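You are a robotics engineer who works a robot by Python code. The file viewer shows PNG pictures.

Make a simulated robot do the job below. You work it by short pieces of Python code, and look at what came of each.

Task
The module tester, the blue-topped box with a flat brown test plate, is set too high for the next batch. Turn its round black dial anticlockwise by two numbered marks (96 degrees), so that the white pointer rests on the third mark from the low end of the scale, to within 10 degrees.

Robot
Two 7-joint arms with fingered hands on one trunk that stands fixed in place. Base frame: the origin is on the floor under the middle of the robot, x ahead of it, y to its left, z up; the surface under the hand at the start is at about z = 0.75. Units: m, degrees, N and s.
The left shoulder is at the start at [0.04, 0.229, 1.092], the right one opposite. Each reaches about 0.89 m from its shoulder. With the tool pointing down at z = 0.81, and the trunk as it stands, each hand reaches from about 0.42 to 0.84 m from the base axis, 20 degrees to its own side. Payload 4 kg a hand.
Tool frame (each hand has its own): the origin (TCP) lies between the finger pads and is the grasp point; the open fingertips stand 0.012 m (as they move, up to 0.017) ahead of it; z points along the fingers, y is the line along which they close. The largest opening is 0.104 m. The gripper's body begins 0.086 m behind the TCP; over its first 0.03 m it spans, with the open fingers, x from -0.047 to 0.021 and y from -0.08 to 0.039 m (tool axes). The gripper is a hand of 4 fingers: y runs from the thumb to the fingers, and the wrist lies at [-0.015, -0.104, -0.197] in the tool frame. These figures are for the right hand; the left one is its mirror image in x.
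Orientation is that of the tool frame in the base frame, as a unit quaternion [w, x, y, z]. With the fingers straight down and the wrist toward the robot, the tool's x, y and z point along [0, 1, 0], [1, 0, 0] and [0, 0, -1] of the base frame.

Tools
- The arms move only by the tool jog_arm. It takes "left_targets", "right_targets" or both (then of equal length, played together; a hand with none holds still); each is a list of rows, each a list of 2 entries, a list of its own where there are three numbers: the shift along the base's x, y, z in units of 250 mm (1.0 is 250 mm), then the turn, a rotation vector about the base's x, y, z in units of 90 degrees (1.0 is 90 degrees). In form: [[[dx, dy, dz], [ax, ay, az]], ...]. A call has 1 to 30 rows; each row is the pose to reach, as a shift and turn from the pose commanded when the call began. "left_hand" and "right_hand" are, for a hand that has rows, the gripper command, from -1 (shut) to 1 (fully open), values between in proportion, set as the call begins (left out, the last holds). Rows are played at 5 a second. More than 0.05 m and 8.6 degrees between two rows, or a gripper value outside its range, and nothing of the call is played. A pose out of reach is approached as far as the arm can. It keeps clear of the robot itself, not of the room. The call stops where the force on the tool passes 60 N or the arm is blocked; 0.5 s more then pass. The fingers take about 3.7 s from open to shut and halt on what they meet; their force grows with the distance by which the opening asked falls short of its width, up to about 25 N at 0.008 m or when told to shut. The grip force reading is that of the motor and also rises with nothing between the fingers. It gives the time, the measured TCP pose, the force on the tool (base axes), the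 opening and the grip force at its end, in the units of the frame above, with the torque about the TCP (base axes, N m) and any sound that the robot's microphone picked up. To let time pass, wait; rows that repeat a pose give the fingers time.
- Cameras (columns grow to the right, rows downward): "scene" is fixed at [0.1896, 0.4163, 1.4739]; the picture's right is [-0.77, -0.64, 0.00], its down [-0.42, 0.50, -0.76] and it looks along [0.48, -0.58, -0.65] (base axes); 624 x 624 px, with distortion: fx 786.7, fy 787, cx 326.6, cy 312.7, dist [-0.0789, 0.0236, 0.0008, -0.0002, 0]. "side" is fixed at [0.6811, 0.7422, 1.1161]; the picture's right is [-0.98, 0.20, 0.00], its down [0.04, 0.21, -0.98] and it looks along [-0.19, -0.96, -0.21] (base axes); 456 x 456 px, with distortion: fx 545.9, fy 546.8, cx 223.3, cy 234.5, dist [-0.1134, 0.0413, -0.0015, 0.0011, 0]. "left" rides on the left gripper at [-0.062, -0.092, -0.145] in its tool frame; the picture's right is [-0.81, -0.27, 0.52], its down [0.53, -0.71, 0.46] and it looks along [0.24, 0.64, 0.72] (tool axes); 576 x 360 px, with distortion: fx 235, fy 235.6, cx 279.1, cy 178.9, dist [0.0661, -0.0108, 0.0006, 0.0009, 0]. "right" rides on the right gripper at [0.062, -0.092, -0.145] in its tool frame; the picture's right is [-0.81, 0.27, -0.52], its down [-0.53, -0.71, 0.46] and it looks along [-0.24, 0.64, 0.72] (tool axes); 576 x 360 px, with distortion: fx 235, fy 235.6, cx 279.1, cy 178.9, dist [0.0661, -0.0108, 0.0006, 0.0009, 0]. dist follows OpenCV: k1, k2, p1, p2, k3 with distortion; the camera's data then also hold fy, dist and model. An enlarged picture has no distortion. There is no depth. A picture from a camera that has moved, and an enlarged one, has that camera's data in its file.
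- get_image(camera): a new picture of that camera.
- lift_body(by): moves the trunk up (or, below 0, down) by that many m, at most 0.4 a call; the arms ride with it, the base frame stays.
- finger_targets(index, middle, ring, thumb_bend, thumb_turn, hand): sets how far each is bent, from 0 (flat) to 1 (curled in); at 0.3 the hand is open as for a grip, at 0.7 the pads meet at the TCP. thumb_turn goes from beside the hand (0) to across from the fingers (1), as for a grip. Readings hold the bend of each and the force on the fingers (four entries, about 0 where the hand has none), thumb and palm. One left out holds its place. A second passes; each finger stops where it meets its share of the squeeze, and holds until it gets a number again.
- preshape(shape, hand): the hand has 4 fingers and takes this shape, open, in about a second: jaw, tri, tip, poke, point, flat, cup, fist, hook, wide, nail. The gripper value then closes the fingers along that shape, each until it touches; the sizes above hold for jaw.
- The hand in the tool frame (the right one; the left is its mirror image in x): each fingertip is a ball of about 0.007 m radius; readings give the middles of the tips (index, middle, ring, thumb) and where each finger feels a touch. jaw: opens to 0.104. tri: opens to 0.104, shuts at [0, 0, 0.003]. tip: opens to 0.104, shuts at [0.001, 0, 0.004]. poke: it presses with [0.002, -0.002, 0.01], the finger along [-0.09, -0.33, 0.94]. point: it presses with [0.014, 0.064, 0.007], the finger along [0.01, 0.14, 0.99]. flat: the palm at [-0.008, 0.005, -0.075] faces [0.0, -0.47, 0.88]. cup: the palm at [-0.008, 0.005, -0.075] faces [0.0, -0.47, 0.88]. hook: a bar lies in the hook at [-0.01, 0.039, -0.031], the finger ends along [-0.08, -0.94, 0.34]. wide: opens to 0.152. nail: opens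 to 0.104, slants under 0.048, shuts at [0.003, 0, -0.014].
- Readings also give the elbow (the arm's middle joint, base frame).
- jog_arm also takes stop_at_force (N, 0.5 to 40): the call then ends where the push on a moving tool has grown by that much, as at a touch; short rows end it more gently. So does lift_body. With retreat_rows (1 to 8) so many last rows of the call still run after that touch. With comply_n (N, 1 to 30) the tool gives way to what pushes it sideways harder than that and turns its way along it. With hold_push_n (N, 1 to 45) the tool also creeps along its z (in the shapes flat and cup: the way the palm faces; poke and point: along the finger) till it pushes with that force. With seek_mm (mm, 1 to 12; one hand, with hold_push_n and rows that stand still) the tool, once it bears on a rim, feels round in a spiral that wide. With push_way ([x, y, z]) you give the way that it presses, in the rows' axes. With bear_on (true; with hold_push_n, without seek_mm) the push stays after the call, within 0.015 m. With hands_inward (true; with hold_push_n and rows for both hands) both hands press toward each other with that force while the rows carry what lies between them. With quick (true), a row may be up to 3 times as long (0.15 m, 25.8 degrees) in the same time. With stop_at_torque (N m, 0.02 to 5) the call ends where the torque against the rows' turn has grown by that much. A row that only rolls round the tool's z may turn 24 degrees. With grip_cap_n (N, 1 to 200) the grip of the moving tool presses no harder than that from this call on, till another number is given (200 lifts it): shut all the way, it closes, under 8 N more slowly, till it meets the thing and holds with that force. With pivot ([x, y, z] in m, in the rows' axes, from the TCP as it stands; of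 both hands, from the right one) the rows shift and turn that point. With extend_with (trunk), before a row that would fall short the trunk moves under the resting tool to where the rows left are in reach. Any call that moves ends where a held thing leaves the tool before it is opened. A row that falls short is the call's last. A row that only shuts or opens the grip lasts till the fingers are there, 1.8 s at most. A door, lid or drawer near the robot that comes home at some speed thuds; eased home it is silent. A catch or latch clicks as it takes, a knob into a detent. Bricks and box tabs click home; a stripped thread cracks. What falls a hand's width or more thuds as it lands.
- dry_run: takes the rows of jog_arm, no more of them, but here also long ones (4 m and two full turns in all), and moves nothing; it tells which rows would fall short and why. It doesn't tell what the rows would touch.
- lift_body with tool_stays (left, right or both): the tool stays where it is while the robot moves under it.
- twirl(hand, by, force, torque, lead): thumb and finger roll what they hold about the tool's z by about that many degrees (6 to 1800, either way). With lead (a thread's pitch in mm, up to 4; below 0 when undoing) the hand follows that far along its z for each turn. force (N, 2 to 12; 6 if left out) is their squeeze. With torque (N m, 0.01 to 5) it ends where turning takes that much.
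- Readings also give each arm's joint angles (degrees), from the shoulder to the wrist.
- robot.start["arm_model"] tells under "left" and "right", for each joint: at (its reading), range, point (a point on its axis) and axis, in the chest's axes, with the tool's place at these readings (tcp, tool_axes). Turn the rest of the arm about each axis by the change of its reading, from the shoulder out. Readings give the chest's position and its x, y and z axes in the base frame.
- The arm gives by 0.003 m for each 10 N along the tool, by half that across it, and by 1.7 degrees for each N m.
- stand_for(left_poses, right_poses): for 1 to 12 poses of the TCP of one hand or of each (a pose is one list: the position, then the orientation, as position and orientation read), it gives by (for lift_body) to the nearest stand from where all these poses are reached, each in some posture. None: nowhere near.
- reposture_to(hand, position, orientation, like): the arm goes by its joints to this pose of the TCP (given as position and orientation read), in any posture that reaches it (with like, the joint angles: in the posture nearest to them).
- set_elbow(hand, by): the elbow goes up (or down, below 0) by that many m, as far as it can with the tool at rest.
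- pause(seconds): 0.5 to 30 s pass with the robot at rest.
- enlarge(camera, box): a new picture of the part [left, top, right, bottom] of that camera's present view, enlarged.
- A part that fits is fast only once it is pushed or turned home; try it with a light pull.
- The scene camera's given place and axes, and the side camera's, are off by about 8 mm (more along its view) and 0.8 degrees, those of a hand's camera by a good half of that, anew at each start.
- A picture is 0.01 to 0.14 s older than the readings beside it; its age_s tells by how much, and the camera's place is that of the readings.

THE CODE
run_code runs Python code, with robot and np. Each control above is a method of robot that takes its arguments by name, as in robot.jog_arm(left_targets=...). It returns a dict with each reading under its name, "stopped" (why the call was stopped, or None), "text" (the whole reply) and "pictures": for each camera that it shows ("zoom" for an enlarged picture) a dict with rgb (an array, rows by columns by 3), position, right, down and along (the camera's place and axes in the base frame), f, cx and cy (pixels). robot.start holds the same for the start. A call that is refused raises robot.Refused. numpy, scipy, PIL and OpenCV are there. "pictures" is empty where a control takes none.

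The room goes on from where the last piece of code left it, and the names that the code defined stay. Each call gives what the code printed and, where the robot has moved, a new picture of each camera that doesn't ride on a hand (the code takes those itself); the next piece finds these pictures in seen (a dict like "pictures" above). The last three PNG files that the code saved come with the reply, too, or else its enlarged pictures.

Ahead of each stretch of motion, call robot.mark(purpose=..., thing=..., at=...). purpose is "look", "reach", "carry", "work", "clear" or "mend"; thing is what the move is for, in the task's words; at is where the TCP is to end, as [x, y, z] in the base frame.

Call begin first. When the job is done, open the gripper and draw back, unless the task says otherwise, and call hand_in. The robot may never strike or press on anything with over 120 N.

Request:
begin()

```text
The code runs in /workdir/runs/start0.
t: 0.0
left_position: [0.5522, 0.2981, 1.0761]
left_orientation: [-0.002, 0.707, 0.707, 0.0]
left_wrist_force: [0.6, -0.3, 0.5]
left_moment: [-0.02, 0.0, -0.03]
left_gripper_width: 0.1036
left_grasp_force: 0.1
left_shape: jaw
left_bend: [0.3, 0.3, 0.3, 0.3, 0.97]
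left_finger forces: [0.1, 0.0, 0.1, 0.0, 0.0, 0.1]
left_fingertips: [[-0.0064, 0.0578, 0.0038], [0.0113, 0.0586, 0.0041], [0.0281, 0.0596, -0.0005], [0.0005, -0.0594, 0.0022]]
left_joint angles: [71.0, 43.8, -26.4, 107.4, 56.3, -113.9, 34.0]
left_elbow: [0.2926, 0.4562, 1.0354]
right_position: [0.5676, -0.1707, 1.0496]
right_orientation: [0.0, 0.707, 0.707, -0.001]
right_wrist_force: [0.9, 0.2, -0.4]
right_moment: [0.02, -0.02, -0.02]
right_gripper_width: 0.1037
right_grasp_force: 0.0
right_shape: jaw
right_bend: [0.3, 0.3, 0.3, 0.3, 0.97]
right_finger forces: [0.1, 0.1, 0.0, 0.1, 0.0, 0.1]
right_fingertips: [[0.0055, 0.0589, 0.0028], [-0.0111, 0.0594, 0.0038], [-0.0277, 0.0593, 0.0008], [-0.0003, -0.0586, 0.0023]]
right_joint angles: [74.7, 31.1, -39.9, 107.9, 49.8, -113.5, 47.8]
right_elbow: [0.3411, -0.3905, 1.035]
trunk travel left (down, up): [-0.298, 0.209]
chest position: [0.0149, -0.0001, 1.0918]
chest axes: [[0.9999, -0.0002, -0.0137], [0.0002, 1.0, 0.0], [0.0137, 0.0, 0.9999]]
at 0 s; pictures: scene, side
```

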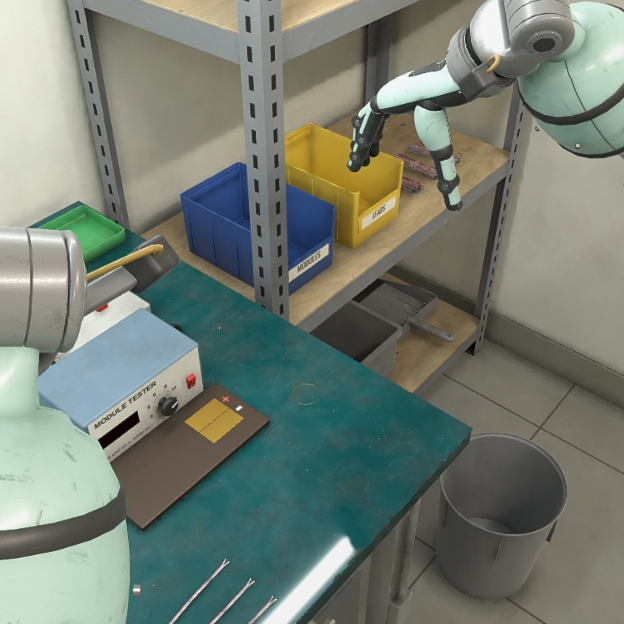

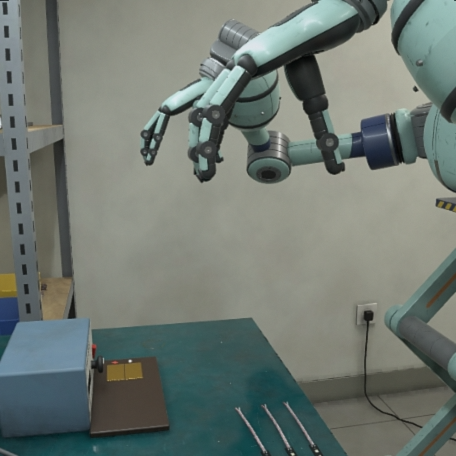

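```python
from PIL import Image
import json
print(robot.start.keys())
a=robot.enlarge(camera='scene',box=[130,365,210,445])
b=robot.enlarge(camera='side',box=[65,330,135,400])
c=robot.get_image(camera='left')
d=robot.get_image(camera='right')
print(a['text']);print(c['text'])
for n,r in zip('abcd',(a,b,c,d)):
    for k,p in r['pictures'].items():
        print(n,k,{x:(y if x!='rgb' else y.shape) for x,y in p.items()})
Image.fromarray(np.vstack([c['pictures']['left']['rgb'],d['pictures']['right']['rgb']])).save('hands.png')
Image.fromarray(a['pictures']['zoom']['rgb']).save('a.png')
Image.fromarray(b['pictures']['zoom']['rgb']).save('b.png')
print(robot.start['arm_model'])
```

```text
dict_keys(['stopped', 'text', 't', 'left_position', 'left_orientation', 'left_wrist_force', 'left_moment', 'left_gripper_width', 'left_grasp_force', 'left_shape', 'left_bend', 'left_finger forces', 'left_fingertips', 'left_joint angles', 'left_elbow', 'right_position', 'right_orientation', 'right_wrist_force', 'right_moment', 'right_gripper_width', 'right_grasp_force', 'right_shape', 'right_bend', 'right_finger forces', 'right_fingertips', 'right_joint angles', 'right_elbow', 'trunk travel left (down, up)', 'chest position', 'chest axes', 'pictures', 'arm_model'])
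7.69 times; it has an f, cx and cy of its own
taken
a zoom {'position': array([0.1896, 0.4163, 1.4739]), 'right': array([-0.7703, -0.6377,  0.    ]), 'down': array([-0.4152,  0.5015, -0.759 ]), 'along': array([ 0.484 , -0.5847, -0.6511]), 'f': 6052.7, 'cx': 1522.7, 'cy': -401.6, 'age_s': 0.022, 'rgb': (624, 624, 3)}
b zoom {'position': array([0.6811, 0.7422, 1.1161]), 'right': array([-0.98 ,  0.199,  0.   ]), 'down': array([ 0.0428,  0.2106, -0.9766]), 'along': array([-0.1943, -0.9571, -0.2149]), 'f': 3419.0, 'cx': 1013.5, 'cy': -602.1, 'age_s': 0.024, 'rgb': (456, 456, 3)}
c left {'position': array([0.4594, 0.2353, 1.222 ]), 'right': array([-0.2753, -0.8087, -0.5199]), 'down': array([-0.7128,  0.5346, -0.4541]), 'along': array([ 0.6451,  0.2456, -0.7236]), 'f': 235.0, 'cx': 279.1, 'cy': 178.9, 'fy': 235.6, 'dist': array([ 0.0661, -0.0108,  0.0006,  0.0009,  0.    ]), 'model': 'radial', 'age_s': 0.019, 'rgb': (360, 576, 3)}
d right {'position': array([ 0.4747, -0.1073,  1.194 ]), 'right': array([ 0.2756, -0.8091,  0.519 ]), 'down': array([-0.7129, -0.5343, -0.4543]), 'along': array([ 0.6448, -0.2448, -0.7241]), 'f': 235.0, 'cx': 279.1, 'cy': 178.9, 'fy': 235.6, 'dist': array([ 0.0661, -0.0108,  0.0006,  0.0009,  0.    ]), 'model': 'radial', 'age_s': 0.033, 'rgb': (360, 576, 3)}
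{'left': {'at': [70.97, 43.83, -26.38, 107.4, 56.29, -113.88, 33.98], 'range': [[-66.0, 170.0], [-23.0, 147.0], [-147.0, 147.0], [2.0, 144.0], [-164.0, 164.0], [-115.0, 115.0], [-172.0, 172.0]], 'point': [[0.0251, 0.1579, 0.0007], [0.0251, 0.2289, 0.0007], [0.0959, 0.3005, -0.0227], [0.2785, 0.4577, -0.0542], [0.3381, 0.4231, 0.0256], [0.4114, 0.3131, 0.1945], [0.4457, 0.3132, 0.1515]], 'axis': [[0.0, -1.0, 0.0], [0.3132, 0.0, 0.9497], [-0.6851, -0.6925, 0.2259], [0.45, -0.6463, -0.6163], [-0.3417, 0.513, -0.7875], [-0.4366, -0.8286, -0.3503], [-0.6226, -0.0028, 0.7825]], 'slides': [False, False, False, False, False, False, False], 'tcp': [0.521, 0.2987, 0.0001], 'tool_axes': [[-0.0009, 1.0, 0.0028], [0.9997, 0.0008, 0.0263], [0.0263, 0.0029, -0.9997]]}, 'right': {'at': [74.73, 31.07, -39.88, 107.88, 49.8, -113.5, 47.83], 'range': [[-66.0, 170.0], [-23.0, 147.0], [-147.0, 147.0], [2.0, 144.0], [-164.0, 164.0], [-115.0, 115.0], [-172.0, 172.0]], 'point': [[0.0251, -0.1579, 0.0007], [0.0251, -0.2289, 0.0007], [0.1108, -0.2823, -0.0215], [0.3264, -0.39, -0.053], [0.3787, -0.3311, 0.017], [0.4287, -0.1849, 0.1659], [0.463, -0.1851, 0.1229]], 'axis': [[0.0, -1.0, 0.0], [-0.2501, 0.0, -0.9682], [0.8293, -0.5161, -0.2142], [-0.2231, -0.6573, 0.7198], [0.233, 0.6811, 0.6941], [0.579, -0.6706, 0.4637], [0.6236, -0.0022, -0.7817]], 'slides': [False, False, False, False, False, False, False], 'tcp': [0.5385, -0.1705, -0.0284], 'tool_axes': [[0.0006, 1.0, -0.0023], [0.9996, -0.0006, 0.0276], [0.0276, -0.0023, -0.9996]]}}
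at 0 s; pictures: hands.png, a.png, b.png
```

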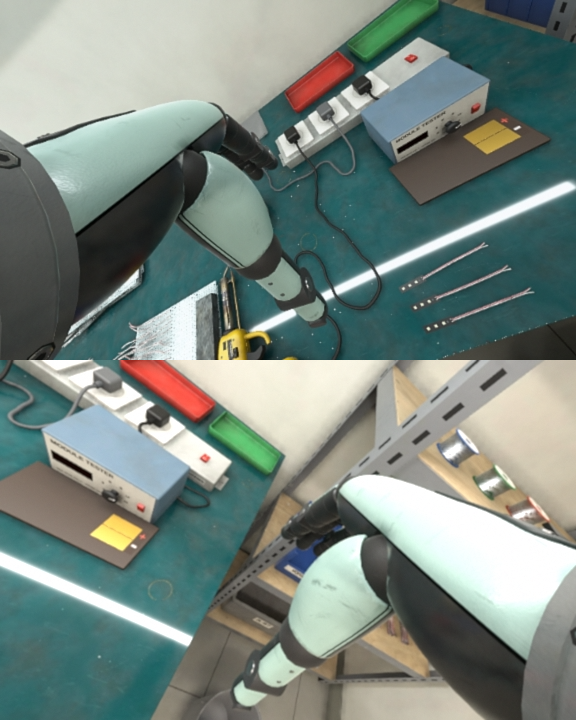

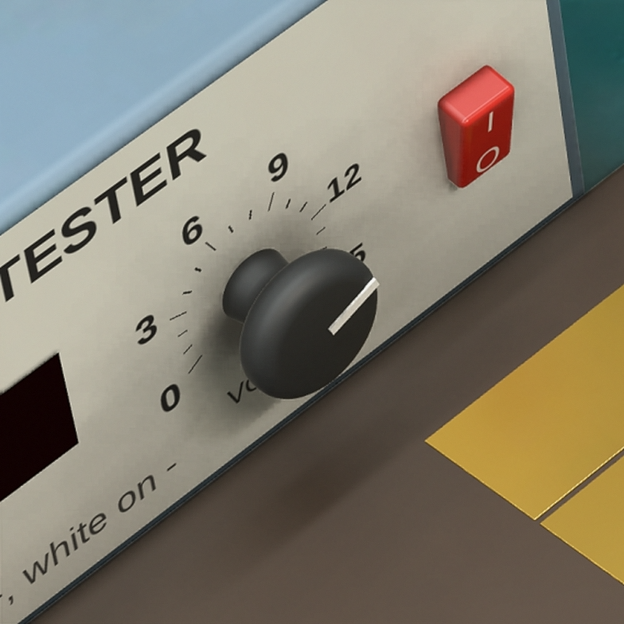

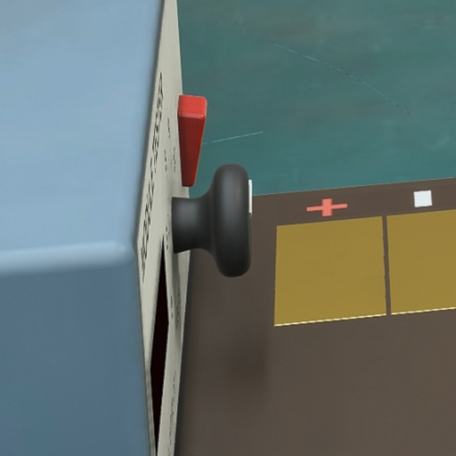

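```python
Z={}
Z['scene']=a['pictures']['zoom'];Z['side']=b['pictures']['zoom']
Z['left']=robot.enlarge(camera='left',box=[420,90,500,160])['pictures']['zoom']
Z['right']=robot.enlarge(camera='right',box=[80,105,160,175])['pictures']['zoom']
Z['scene2']=robot.enlarge(camera='scene',box=[30,290,280,540])['pictures']['zoom']
for k in ['left','right','scene2']:
    Image.fromarray(Z[k]['rgb']).save(k+'.png'); print(k,{x:(y if x!='rgb' else y.shape) for x,y in Z[k].items()})
```

```text
left {'position': array([0.4594, 0.2353, 1.222 ]), 'right': array([-0.2753, -0.8087, -0.5199]), 'down': array([-0.7128,  0.5346, -0.4541]), 'along': array([ 0.6451,  0.2456, -0.7236]), 'f': 1237.0, 'cx': -626.3, 'cy': 453.3, 'age_s': 0.019, 'rgb': (358, 576, 3)}
right {'position': array([ 0.4747, -0.1073,  1.194 ]), 'right': array([ 0.2756, -0.8091,  0.519 ]), 'down': array([-0.7129, -0.5343, -0.4543]), 'along': array([ 0.6448, -0.2448, -0.7241]), 'f': 1229.9, 'cx': 1095.7, 'cy': 378.5, 'age_s': 0.033, 'rgb': (358, 576, 3)}
scene2 {'position': array([0.1896, 0.4163, 1.4739]), 'right': array([-0.7703, -0.6377,  0.    ]), 'down': array([-0.4152,  0.5015, -0.759 ]), 'along': array([ 0.484 , -0.5847, -0.6511]), 'f': 1925.6, 'cx': 737.9, 'cy': 57.6, 'age_s': 0.022, 'rgb': (624, 624, 3)}
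at 0 s; pictures: left.png, right.png, scene2.png
```

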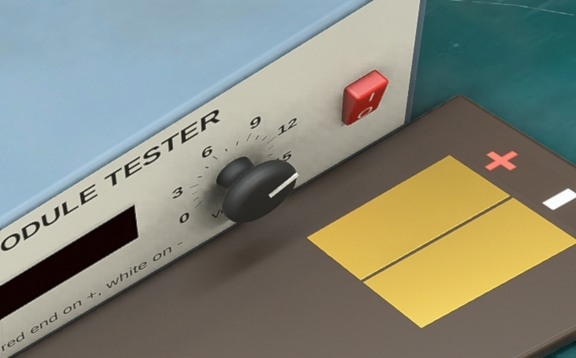

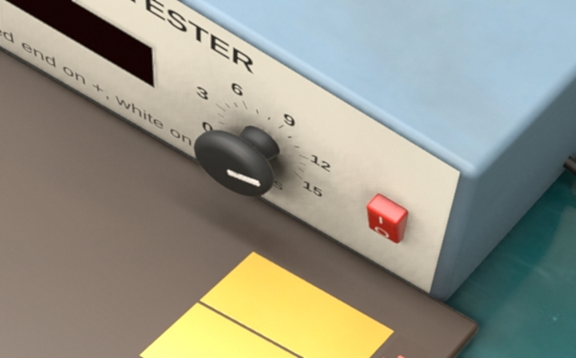

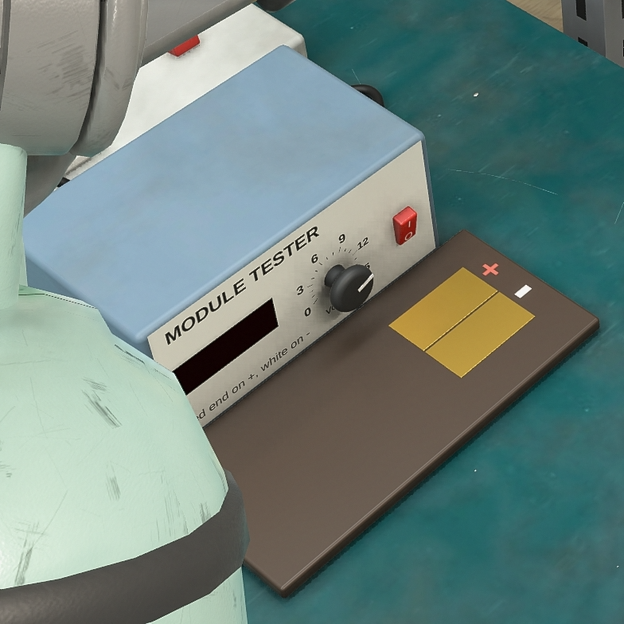

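```python
def ray(p,u,v):
    d=p['along']+p['right']*(u-p['cx'])/p['f']+p['down']*(v-p['cy'])/p['f']
    return np.array(p['position']),d/np.linalg.norm(d)
def proj(p,X):
    q=np.array(X)-p['position']
    return np.array([p['cx']+p['f']*(q@p['right'])/(q@p['along']),p['cy']+p['f']*(q@p['down'])/(q@p['along'])])
def tri(obs,ZZ=None):
    ZZ=ZZ or Z
    A=np.zeros((3,3));B=np.zeros(3)
    rs=[ray(ZZ[k],*uv) for k,uv in obs.items()]
    for o,d in rs:
        M=np.eye(3)-np.outer(d,d);A+=M;B+=M@o
    X=np.linalg.solve(A,B)
    return X,[round(1000*np.linalg.norm(np.cross(X-o,d)),1) for o,d in rs]
pts={
'ptr_in':{'scene':(331,331),'side':(250,211),'left':(271,194),'right':(228,173)},
'ptr_out':{'scene':(377,282),'side':(250,181),'left':(297,175),'right':(260,184)},
'padA':{'scene':(426,440),'side':(275,325),'left':(307,237),'right':(253,252),'scene2':(389,325)},
'padB':{'side':(277,226),'left':(450,155),'right':(393,330),'scene2':(463,267)},
'padM':{'scene':(537,521),'side':(387,315),'left':(362,281),'right':(199,301),'scene2':(426,351)},
'padC':{'left':(421,327),'scene2':(461,377)},
'padM2':{'left':(511,197),'scene2':(498,291),'side':(385,216)},
'sw':{'scene':(477,95),'side':(193,103),'left':(365,84),'right':(388,207)},
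'panelTR':{'scene2':(421,142),'right':(459,171)},
'panelBR':{'scene':(571,197),'scene2':(434,249),'right':(430,293),'left':(406,123)},
'plateBR':{'scene2':(466,230),'right':(478,322),'left':(459,96)},
'n6':{'scene':(192,231),'left':(207,152),'right':(237,88)},
'n9':{'scene':(278,167),'left':(255,122),'right':(289,120)},
'n3':{'scene':(147,329),'left':(178,192),'right':(202,93)},
'n12':{'scene':(345,182),'left':(288,125),'right':(321,163)},
'n0':{'scene':(171,398),'left':(184,217),'right':(207,127)},
}
P={}
for n,o in pts.items():
    X,r=tri(o);P[n]=X;print(n,X.round(4),r)
```

```text
ptr_in [0.7073 0.0541 0.7991] [np.float64(11.6), np.float64(5.9), np.float64(8.5), np.float64(9.7)]
ptr_out [0.7075 0.0447 0.8015] [np.float64(11.5), np.float64(5.9), np.float64(7.8), np.float64(8.9)]
padA [0.7056 0.0443 0.7691] [np.float64(9.3), np.float64(7.8), np.float64(8.6), np.float64(11.7), np.float64(9.4)]
padB [ 0.7041 -0.0062  0.7669] [np.float64(6.5), np.float64(7.8), np.float64(8.9), np.float64(11.9)]
padM [0.6811 0.0441 0.7686] [np.float64(9.2), np.float64(7.4), np.float64(8.5), np.float64(11.7), np.float64(8.6)]
padC [0.6417 0.0571 0.8047] [np.float64(6.0), np.float64(6.0)]
padM2 [ 0.6832 -0.008   0.7663] [np.float64(6.9), np.float64(9.4), np.float64(8.2)]
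sw [0.7208 0.0116 0.8065] [np.float64(11.5), np.float64(6.5), np.float64(7.7), np.float64(8.3)]
panelTR [ 0.7237 -0.0033  0.8434] [np.float64(9.1), np.float64(9.1)]
panelBR [ 0.7224 -0.0039  0.7765] [np.float64(8.4), np.float64(8.8), np.float64(12.5), np.float64(7.0)]
plateBR [ 0.7186 -0.0237  0.7757] [np.float64(10.1), np.float64(8.9), np.float64(3.7)]
n6 [0.7194 0.0643 0.8257] [np.float64(11.0), np.float64(5.2), np.float64(9.6)]
n9 [0.7195 0.0477 0.8257] [np.float64(11.0), np.float64(5.0), np.float64(9.8)]
n3 [0.7192 0.0749 0.8139] [np.float64(11.2), np.float64(5.4), np.float64(10.0)]
n12 [0.7194 0.0365 0.8138] [np.float64(11.0), np.float64(4.9), np.float64(9.8)]
n0 [0.7192 0.0734 0.7977] [np.float64(11.2), np.float64(5.3), np.float64(10.1)]
at 0 s; pictures: none, as the robot has not moved
```

```python
from scipy.spatial.transform import Rotation as Rot
from PIL import ImageDraw
def Rq(q): return Rot.from_quat([q[1],q[2],q[3],q[0]]).as_matrix()
S=robot.start
def tips(r,h): return np.array(r[h+'_position'])+np.array(r[h+'_fingertips'])@Rq(r[h+'_orientation']).T
Z['sideL']=robot.enlarge(camera='side',box=[125,85,245,205])['pictures']['zoom']
Z['sideT']=robot.enlarge(camera='side',box=[240,85,360,205])['pictures']['zoom']
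Z['sceneR']=robot.enlarge(camera='scene',box=[335,90,475,230])['pictures']['zoom']
for k in ['sideL','sideT','sceneR']:
    im=Image.fromarray(Z[k]['rgb']); s=2 if k!='sceneR' else 1.5
    im=im.resize((int(im.width*s),int(im.height*s)),Image.LANCZOS);dr=ImageDraw.Draw(im)
    for h in ['left','right']:
        for X in tips(S,h):
            u,v=proj(Z[k],X);r=Z[k]['f']*0.007/((X-Z[k]['position'])@Z[k]['along'])
            dr.ellipse([(u-r)*s,(v-r)*s,(u+r)*s,(v+r)*s],outline='red');print(k,h,round(u,1),round(v,1),round(r,1))
    im.save(k+'.png')
```

```text
sideL left 283.7 318.5 31.6
sideL left 293.0 327.6 32.8
sideL left 301.2 313.2 34.1
sideL left 793.3 303.0 30.5
sideL right 82.4 278.3 16.0
sideL right 79.0 277.7 15.8
sideL right 76.7 268.2 15.5
sideL right 344.7 271.8 15.6
sideT left -152.5 318.9 31.5
sideT left -143.2 328.0 32.7
sideT left -135.0 313.6 34.1
sideT left 355.7 303.4 30.4
sideT right -353.2 278.8 16.0
sideT right -356.6 278.2 15.7
sideT right -358.8 268.7 15.5
sideT right -91.7 272.3 15.5
sceneR left -1604.6 1423.4 44.9
sceneR left -1711.5 1488.6 45.8
sceneR left -1828.6 1530.5 46.9
sceneR left -1185.8 1847.7 50.8
sceneR right 107.3 367.7 29.1
sceneR right 147.5 343.5 28.8
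sceneR right 189.2 306.3 28.5
sceneR right 536.8 526.7 31.2
at 0 s; pictures: sideL.png, sideT.png, sceneR.png
```

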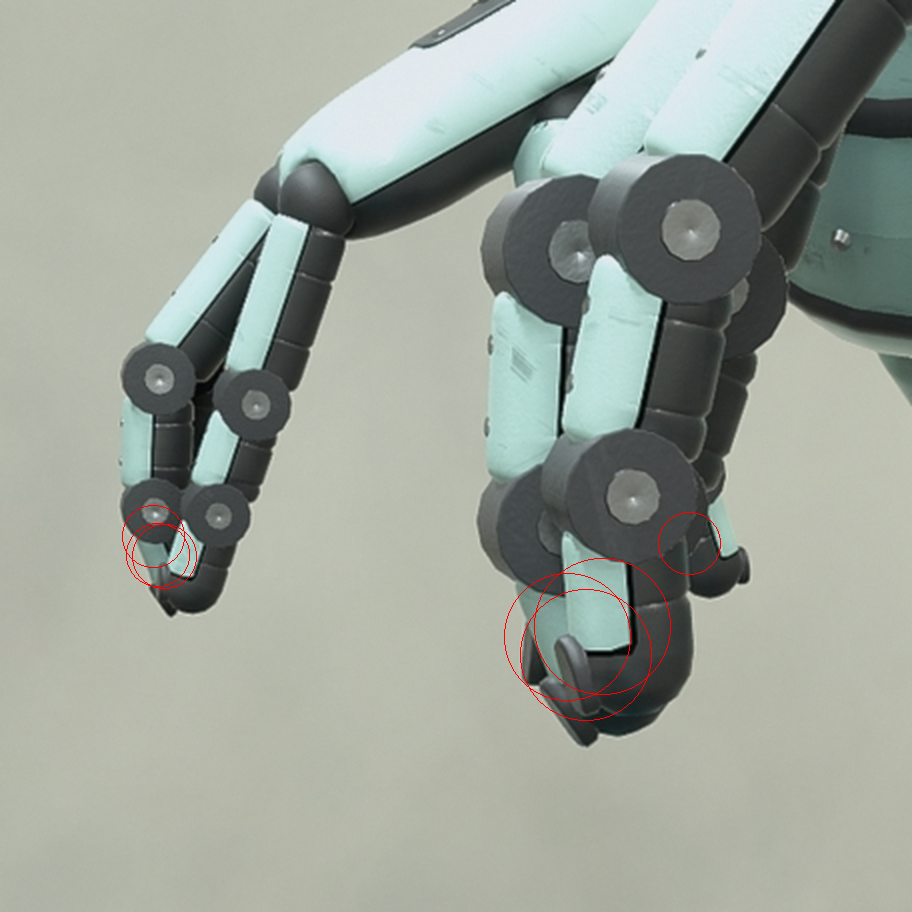

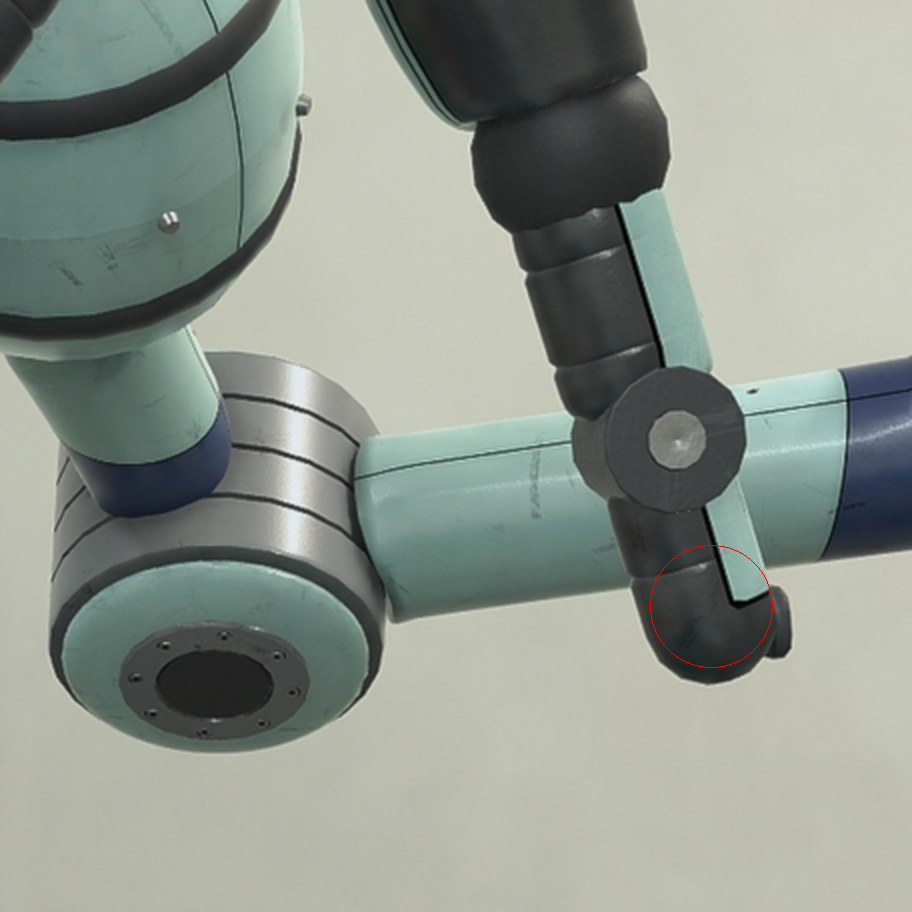

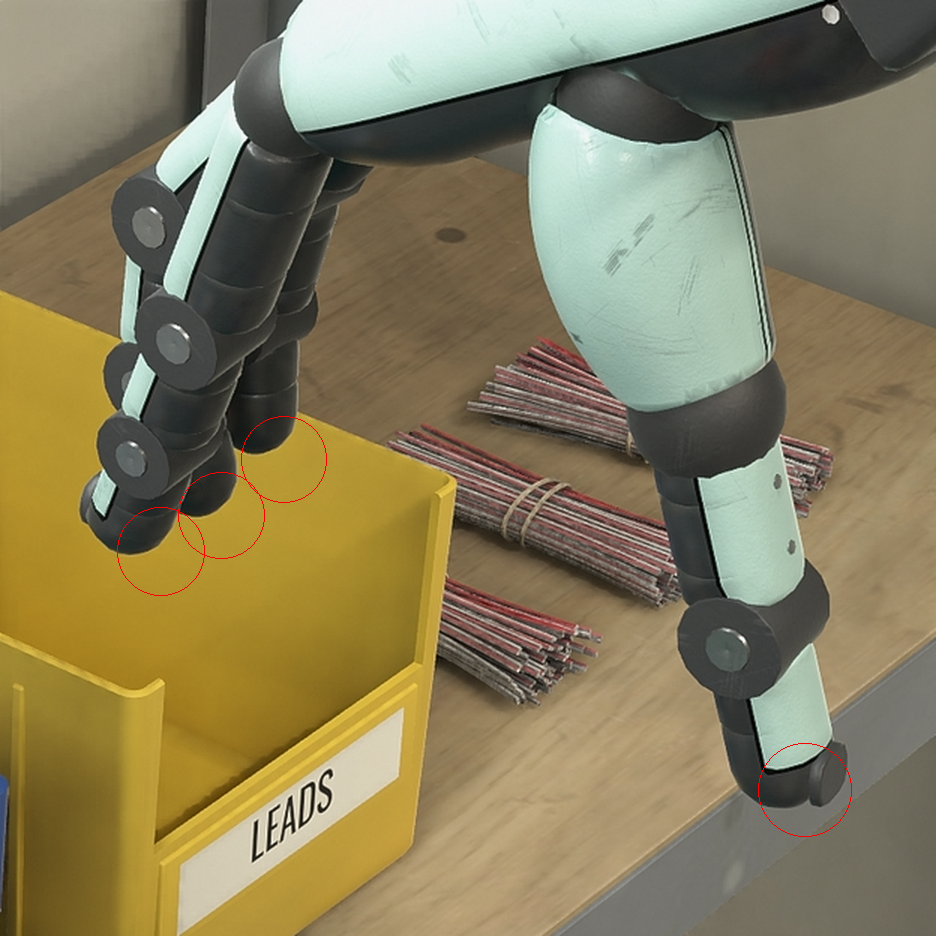

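```python
Z['leftF']=robot.enlarge(camera='left',box=[200,120,380,345])['pictures']['zoom']
Z['leftT']=robot.enlarge(camera='left',box=[275,280,355,335])['pictures']['zoom']
Z['rightT']=robot.enlarge(camera='right',box=[210,305,290,358])['pictures']['zoom']
Z['leftI']=robot.enlarge(camera='left',box=[215,135,295,190])['pictures']['zoom']
Z['rightI']=robot.enlarge(camera='right',box=[270,150,350,205])['pictures']['zoom']
ims=[]
for k in ['leftT','rightT','leftI','rightI']:
    im=Image.fromarray(Z[k]['rgb']); s=1;dr=ImageDraw.Draw(im)
    h=k[:-1]
    for X in tips(S,h):
        u,v=proj(Z[k],X);r=Z[k]['f']*0.007/((X-Z[k]['position'])@Z[k]['along'])
        dr.ellipse([(u-r)*s,(v-r)*s,(u+r)*s,(v+r)*s],outline='red');print(k,h,round(u,1),round(v,1),round(r,1))
    ims.append(im);print(im.size)
M=Image.new('RGB',(1152,720))
for i,im in enumerate(ims): M.paste(im,(576*(i%2),360*(i//2)))
M.save('tips.png')
Z['leftW']=robot.enlarge(camera='left',box=[340,30,576,230])['pictures']['zoom']
Z['rightW']=robot.enlarge(camera='right',box=[0,20,290,230])['pictures']['zoom']
Z['sideW']=robot.enlarge(camera='side',box=[0,280,176,456])['pictures']['zoom']
M=Image.new('RGB',(1152,1440))
for i,k in enumerate(['leftW','rightW']):
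    im=Image.fromarray(Z[k]['rgb']);M.paste(im.resize((im.width*2,im.height*2),Image.LANCZOS),(0,720*i))
M.save('w.png')
im=Image.fromarray(Z['sideW']['rgb']);im.resize((im.width*2,im.height*2),Image.LANCZOS).save('sw.png')
```

```text
leftT left -18.1 -739.5 51.0
leftT left -119.1 -673.9 49.8
leftT left -233.2 -630.4 49.5
leftT left 231.8 183.1 77.6
(576, 358)
rightT right 587.8 -965.6 54.1
rightT right 684.4 -896.0 52.9
rightT right 795.1 -839.2 52.5
rightT right 315.6 10.5 82.3
(576, 358)
leftI left 380.8 221.8 49.1
leftI left 283.5 285.0 48.0
leftI left 173.7 326.9 47.7
leftI left 621.4 1110.1 74.7
(576, 358)
rightI right 173.4 115.6 49.2
rightI right 261.1 178.8 48.1
rightI right 361.7 230.3 47.7
rightI right -73.9 1002.1 74.8
(576, 358)
at 0 s; pictures: tips.png, w.png, sw.png
```

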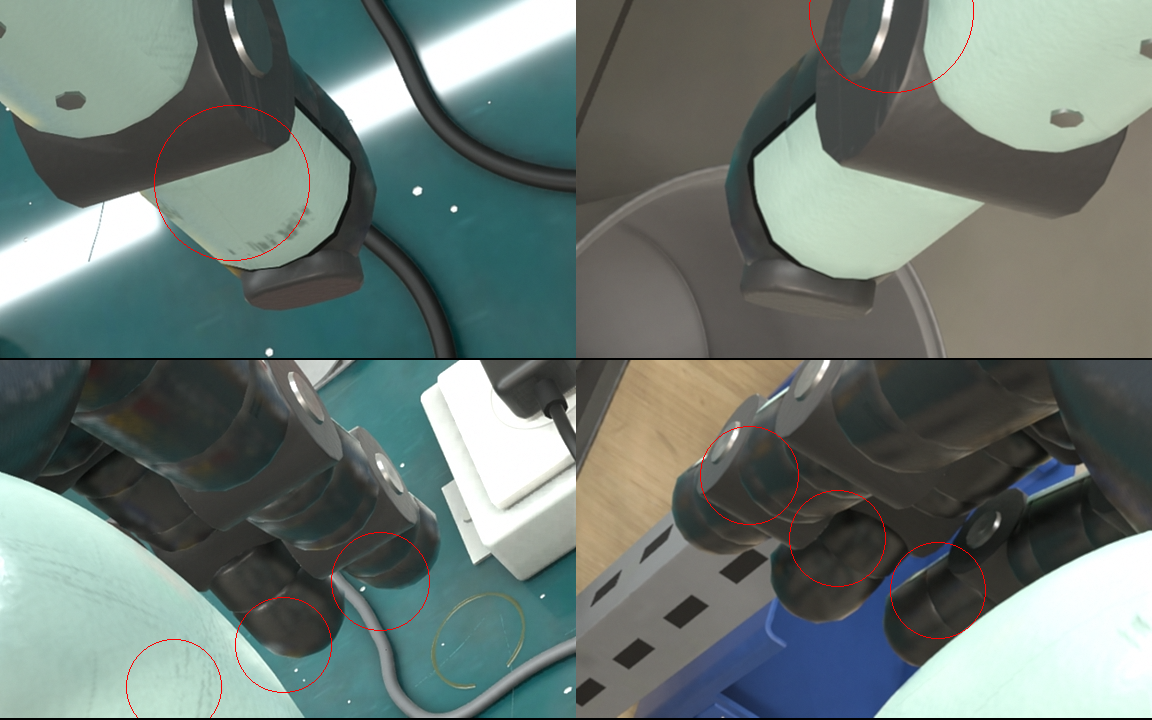

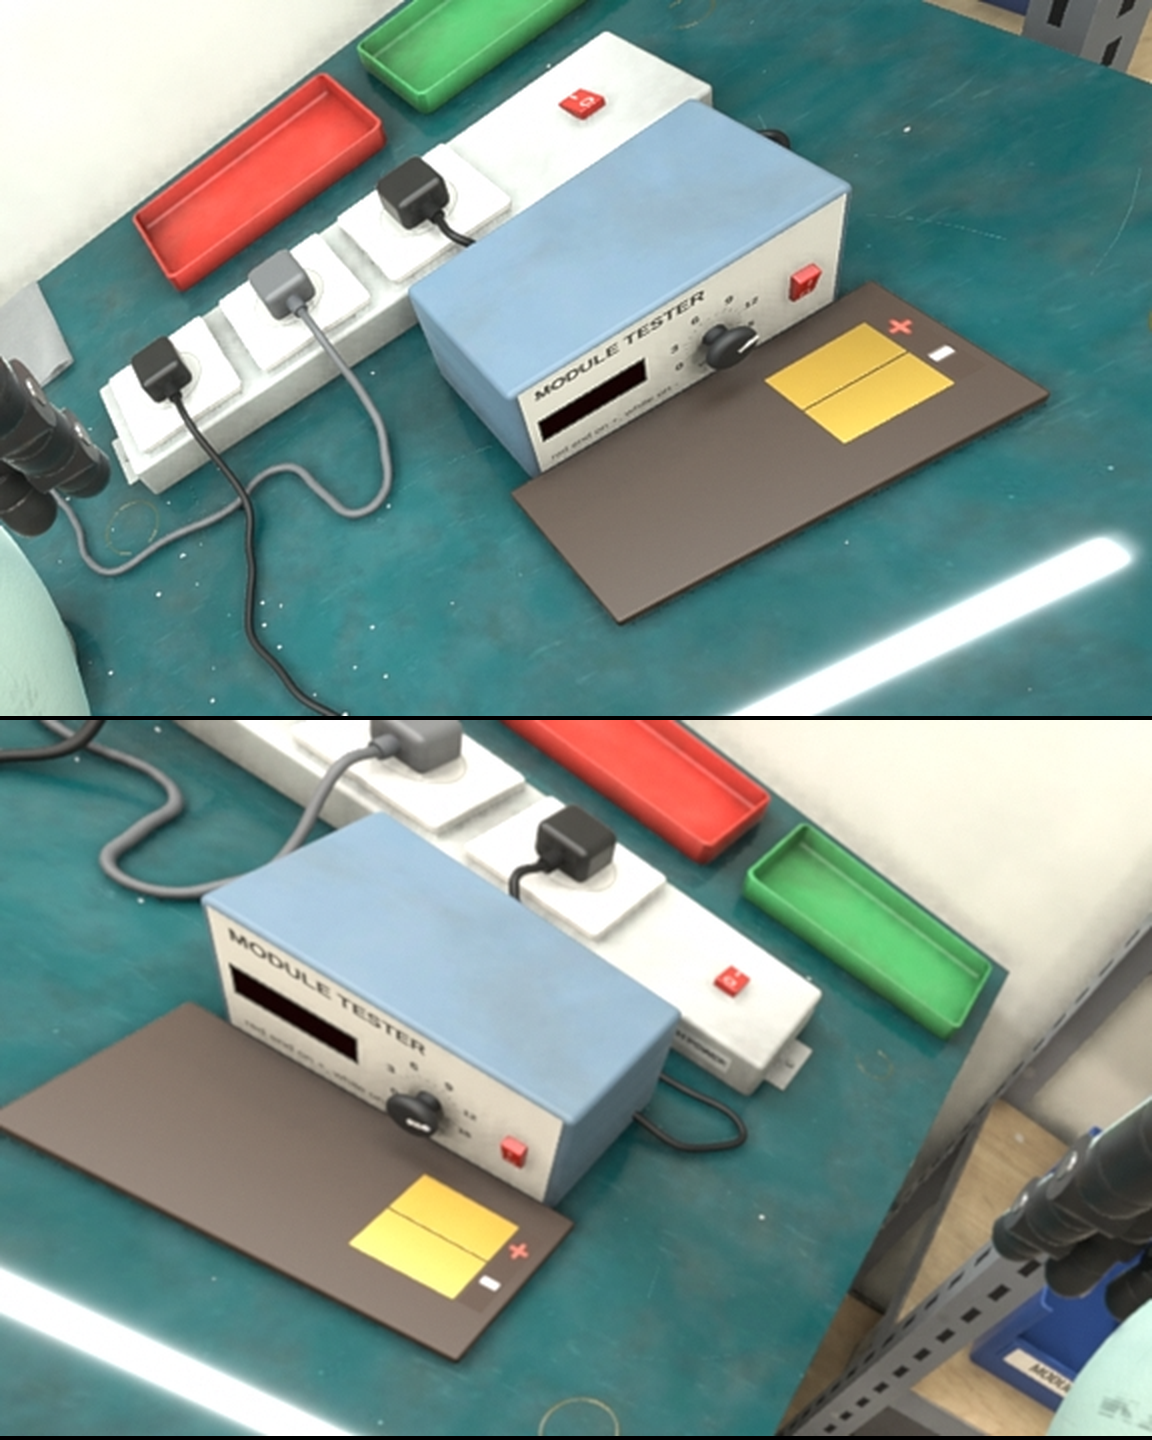

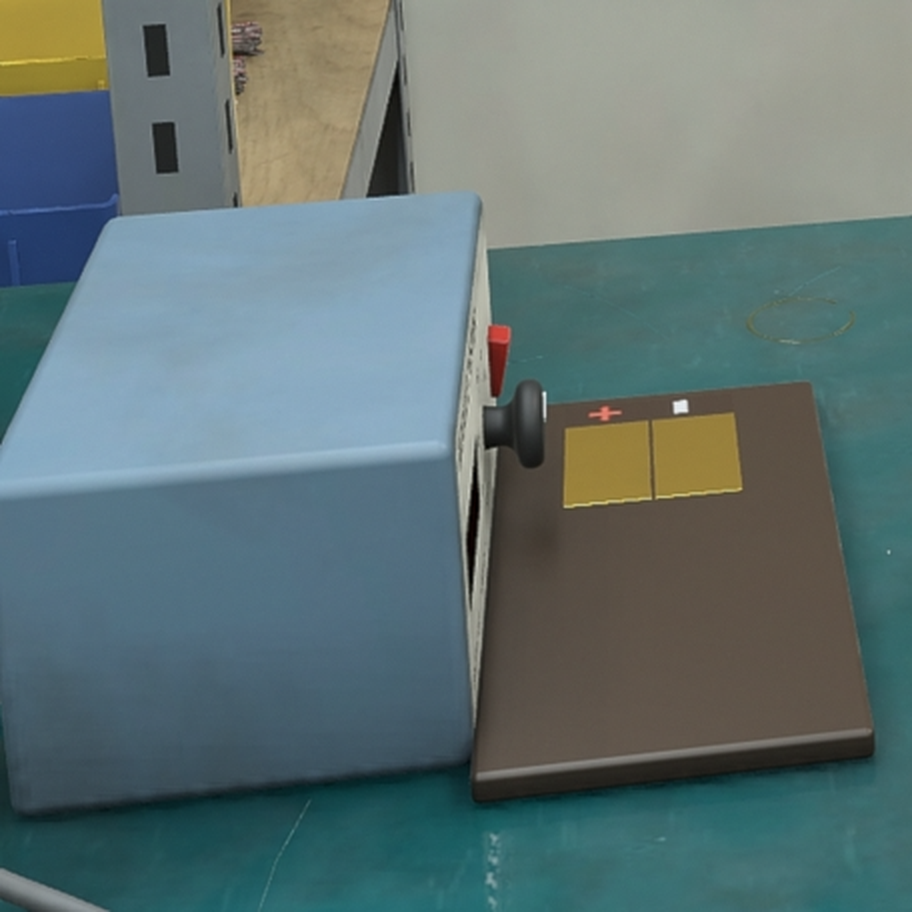

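```python
from scipy.optimize import least_squares
def H(u,v): return (u/2,v/2)
def H2(u,v): return (u/2,(v-720)/2)
pts['padC'].update({'leftW':H(845,442),'rightW':H2(349,1242),'sideW':H(742,490)})
pts['padD']={'scene2':(535,316),'leftW':H(953,383),'rightW':H2(450,1298),'sideW':H(734,413)}
pts['plFR']={'scene2':(599,320),'leftW':H(1049,394),'rightW':H2(457,1356),'sideW':H(811,383)}
pts['plFL']={'scene2':(283,589),'leftW':H(619,620),'sideW':H(872,731)}
pts['plBL']={'leftW':H(513,494),'rightW':H2(188,1003),'sideW':H(474,775)}
pts['speck']={'scene2':(476,95),'leftW':H(907,129),'rightW':H2(762,1217)}
pts['speck2']={'scene2':(474,470),'leftW':H(847,542),'rightW':H2(213,1278),'sideW':H(889,551)}
pts['speck3']={'leftW':H(388,506),'rightW':H2(141,900)}
pts['strip_sw']={'leftW':H(582,102),'rightW':H2(732,979)}
pts['plus']={'scene2':(490,270),'left':(501,160),'rightW':H2(518,1251),'side':(327,207)}
pts['white']={'scene2':(523,292),'leftW':H(941,353),'rightW':H2(489,1283),'side':(423,199)}
pts['dispBR']={'scene':(78,442),'left':(138,237),'right':(154,87)}
pts['dispTR']={'scene':(59,352),'left':(135,204),'right':(152,48)}
pts['dispTL']={'leftW':H(539,422),'rightW':H2(230,964)}
pts['panelTR'].update({'leftW':H(845,194)})
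for n in ['sw']: pts.pop(n,None)
tipR=np.array([[0.006,0.0587,0.003],[-0.011,0.059,0.004],[-0.028,0.0597,0],[0,-0.0595,0.002]])
tipL=tipR*[-1,1,1]
TW={h:np.array(S[h+'_position'])+t@Rq(S[h+'_orientation']).T for h,t in (('left',tipL),('right',tipR))}
known=[('sideL',TW['right'][0],H(193,581)),('sideL',TW['right'][3],H(715,566)),('sideL',TW['left'][2],H(625,650)),('sideT',TW['left'][3],H(710,617)),
('sceneR',TW['right'][0],(133/1.5,511/1.5)),('sceneR',TW['right'][1],(195/1.5,474/1.5)),('sceneR',TW['right'][2],(255/1.5,412/1.5)),('sceneR',TW['right'][3],(779/1.5,761/1.5)),
('leftT',TW['left'][3],(287,180)),('rightT',TW['right'][3],(240,178)),('leftI',TW['left'][0],(389,178)),('leftI',TW['left'][1],(294,248)),('rightI',TW['right'][0],(147,144)),('rightI',TW['right'][1],(245,211))]
def camof(k):
    for c in ['scene','side','left','right']:
        if k.startswith(c): return c
cams=['scene','side','left','right']
def corr(p,e):
    C=np.array([p['right'],p['down'],p['along']]).T
    C2=C@Rot.from_rotvec(e[3:]).as_matrix()
    q=dict(p);q['position']=np.array(p['position'])+C@e[:3];q['right'],q['down'],q['along']=C2.T
    return q
flat=['padA','padB','padC','padD','padM','padM2','plus','white']
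def BA(verbose=True):
    names=list(pts)
    x0=np.concatenate([np.zeros(24)]+[tri(pts[n])[0] for n in names])
    def res(x,lab=None):
        E=dict(zip(cams,x[:24].reshape(4,6)));X=dict(zip(names,x[24:].reshape(-1,3)))
        ZZ={k:corr(p,E[camof(k)]) for k,p in Z.items()}
        r=[]
        for c in cams:
            s=1 if c in('scene','side') else .6
            r+=list(E[c][:3]/(np.array([.005,.005,.008])*s))+list(E[c][3:]/np.radians(.6*s))
        for n in names:
            for k,uv in pts[n].items():
                e=(proj(ZZ[k],X[n])-uv)/max(0.7,ZZ[k]['f']*0.0006);r+=list(e)
                if lab is not None: lab.append((n,k,e.round(1)))
        for k,Xk,uv in known:
            dist=np.linalg.norm(Xk-ZZ[k]['position'])
            e=(proj(ZZ[k],Xk)-uv)/(ZZ[k]['f']*0.0008/dist);r+=list(e)
            if lab is not None: lab.append(('known',k,e.round(1)))
        zs=np.array([X[n][2] for n in flat]);r+=list((zs-zs.mean())/0.0003)
        zs=np.array([X[n][2] for n in ['plFR','plFL','plBL','plateBR']]);r+=list((zs-zs.mean())/0.0007)
        zs=np.array([X[n][2] for n in ['speck','speck2','speck3']]);r+=list((zs-zs.mean())/0.0005)
        return np.array(r)
    s=least_squares(res,x0,loss='soft_l1',x_scale=0.001)
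    lab=[];res(s.x,lab)
    E=dict(zip(cams,s.x[:24].reshape(4,6)));X=dict(zip(names,s.x[24:].reshape(-1,3)))
    if verbose:
        for c in cams: print(c,(E[c][:3]*1000).round(1),np.degrees(E[c][3:]).round(2))
        sd=np.sqrt(np.diag(np.linalg.inv(s.jac.T@s.jac)))[24:].reshape(-1,3)
        for n,q in zip(names,sd): print(n,X[n].round(4),(q*1000).round(1))
        for l in lab:
            if np.abs(l[2]).max()>1.8 or l[0]=='known': print(l)
    return E,X,{k:corr(p,E[camof(k)]) for k,p in Z.items()}
E,X,ZC=BA()
```

```text
scene [ 0.9 -1.1  8.5] [-0.45  0.38 -0.48]
side [ 1.   1.8 -7.5] [ 0.35 -0.39  0.2 ]
left [-3.1  4.6  7.4] [ 0.01  0.1  -0.17]
right [ 3.6 -4.6 14.3] [-0.11  0.11  0.42]
ptr_in [0.7122 0.0504 0.793 ] [1.2 0.7 1.4]
ptr_out [0.7129 0.0409 0.795 ] [1.2 0.7 1.4]
padA [0.709  0.0394 0.7609] [1.2 0.8 1.5]
padB [ 0.709 -0.01   0.761] [1.2 0.8 1.5]
padM [0.6844 0.0395 0.7608] [1.2 0.8 1.5]
padC [0.6598 0.0395 0.7609] [1.1 0.8 1.5]
padM2 [ 0.6843 -0.0098  0.761 ] [1.2 0.9 1.5]
panelTR [ 0.7294 -0.01    0.8348] [1.1 0.7 1.3]
panelBR [ 0.7287 -0.0106  0.761 ] [1.3 0.8 1.6]
plateBR [ 0.7284 -0.0291  0.7595] [1.3 0.9 1.6]
n6 [0.729  0.0602 0.811 ] [1.2 0.7 1.4]
n9 [0.729  0.0434 0.8108] [1.2 0.7 1.3]
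n3 [0.7287 0.071  0.7989] [1.2 0.7 1.4]
n12 [0.7289 0.032  0.7988] [1.2 0.7 1.4]
n0 [0.7287 0.0695 0.7825] [1.3 0.8 1.5]
padD [ 0.6595 -0.0096  0.761 ] [1.1 0.9 1.5]
plFR [ 0.6354 -0.0289  0.7597] [1.1 0.9 1.5]
plFL [0.6354 0.1679 0.7596] [1.2 0.9 1.6]
plBL [0.7273 0.1682 0.7598] [1.4 1.  1.6]
speck [ 0.8021 -0.1096  0.7529] [1.8 1.3 1.7]
speck2 [0.6212 0.069  0.7531] [1.1 0.8 1.6]
speck3 [0.7679 0.2267 0.7529] [1.8 1.2 1.7]
strip_sw [ 0.9277 -0.01    0.7898] [2.6 1.2 2.4]
plus [ 0.6977 -0.0177  0.761 ] [1.2 0.9 1.5]
white [ 0.6752 -0.0176  0.7609] [1.1 0.9 1.5]
dispBR [0.7285 0.0865 0.7875] [1.3 0.7 1.5]
dispTR [0.7284 0.0863 0.8071] [1.2 0.7 1.4]
dispTL [0.7283 0.1432 0.8066] [1.4 0.9 1.8]
('panelBR', 'scene2', array([ 2.1, -0.9]))
('plateBR', 'scene2', array([-2. , -0.1]))
('plateBR', 'right', array([-0.6,  2.2]))
('plFR', 'rightW', array([-0.7,  2.1]))
('known', 'sideL', array([0.1, 0.3]))
('known', 'sideL', array([ 0.2, -0.4]))
('known', 'sideL', array([-0.6, -0.2]))
('known', 'sideT', array([0.9, 0.3]))
('known', 'sceneR', array([-0.6,  0.2]))
('known', 'sceneR', array([-0.2,  0.3]))
('known', 'sceneR', array([ 0.1, -0.1]))
('known', 'sceneR', array([ 1. , -0.5]))
('known', 'leftT', array([-1.2, -0.6]))
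('known', 'rightT', array([1. , 0.1]))
('known', 'leftI', array([0.4, 0.4]))
('known', 'leftI', array([0.7, 0.1]))
('known', 'rightI', array([-0.3, -0.4]))
('known', 'rightI', array([-0.5, -0.1]))
at 0 s; pictures: none, as the robot has not moved
```

```python
AM=S['arm_model']
CH=np.array(S['chest position']);CA=np.array(S['chest axes']).T
def fk(h,q,ch=CH,ca=CA):
    m=AM[h];R=np.eye(3);t=np.zeros(3);P=[]
    for i in range(7):
        p=np.array(m['point'][i]);P.append(R@p+t)
        ax=np.array(m['axis'][i]);ax/=np.linalg.norm(ax)
        Ri=Rot.from_rotvec(ax*np.radians(q[i]-m['at'][i])).as_matrix()
        t=t+R@(p-Ri@p);R=R@Ri
    return ch+ca@(R@np.array(m['tcp'])+t), ca@R@np.array(m['tool_axes']).T, ch+np.array(P)@ca.T
def ik(h,p,R,q0,ch=CH,w=0.0002):
    lo,hi=np.array(AM[h]['range']).T
    q0=np.clip(q0,lo+3.1,hi-3.1)
    def f(q):
        a,b,_=fk(h,q,ch)
        return np.concatenate([(a-p)*10,Rot.from_matrix(b@R.T).as_rotvec()*2,(q-q0)*w])
    s=least_squares(f,q0,bounds=(lo+3,hi-3),max_nfev=40)
    return s.x,np.linalg.norm(s.fun[:6])
for h in ['left','right']:
    p,R,Pj=fk(h,S[h+'_joint angles']);print(p.round(4),R.round(3),Pj.round(3))
D=np.array([0.7167,0.0515,0.7925])
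def ori(ysign,tau,roll):
    t=np.radians(tau);z=np.array([np.cos(t),0,-np.sin(t)]);y=np.array([0,ysign,0.]);x=np.cross(y,z)
    return Rot.from_rotvec([np.radians(roll),0,0]).as_matrix()@np.array([x,y,z]).T
def quat(R):
    q=Rot.from_matrix(R).as_quat();return [float(q[3]),float(q[0]),float(q[1]),float(q[2])]
for h,ys,r0 in [('left',1,36),('right',-1,60),('right',1,36),('left',-1,60)]:
    for tau in (35,45,55):
        poses=[list(map(float,D))+quat(ori(ys,tau,r0-a)) for a in (0,24,48,72,96)]
        try:
            r=robot.stand_for(**{h+'_poses':poses});print(h,ys,tau,r['text'])
        except robot.Refused as e: print(h,ys,tau,'ref',e)
```

```text
[0.5359 0.2982 1.0849] [[-0.     1.     0.013]
 [ 1.     0.     0.003]
 [ 0.003  0.013 -1.   ]] [[0.04  0.158 1.092]
 [0.04  0.229 1.092]
 [0.111 0.3   1.068]
 [0.293 0.457 1.034]
 [0.354 0.423 1.113]
 [0.429 0.313 1.281]
 [0.463 0.313 1.237]]
[ 0.5529 -0.1709  1.0557] [[ 0.001  1.     0.013]
 [ 1.    -0.001 -0.003]
 [-0.003  0.013 -1.   ]] [[ 0.04  -0.158  1.092]
 [ 0.04  -0.229  1.092]
 [ 0.125 -0.282  1.069]
 [ 0.34  -0.39   1.034]
 [ 0.394 -0.331  1.103]
 [ 0.446 -0.185  1.252]
 [ 0.48  -0.185  1.208]]
left 1 35 by: -0.2
left 1 45 by: -0.2
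left 1 55 by: None
right -1 35 by: None
right -1 45 by: None
right -1 55 by: None
right 1 35 by: -0.2
right 1 45 by: None
right 1 55 by: None
left -1 35 by: -0.2
left -1 45 by: -0.1
left -1 55 by: None
at 0 s; pictures: scene, side
```

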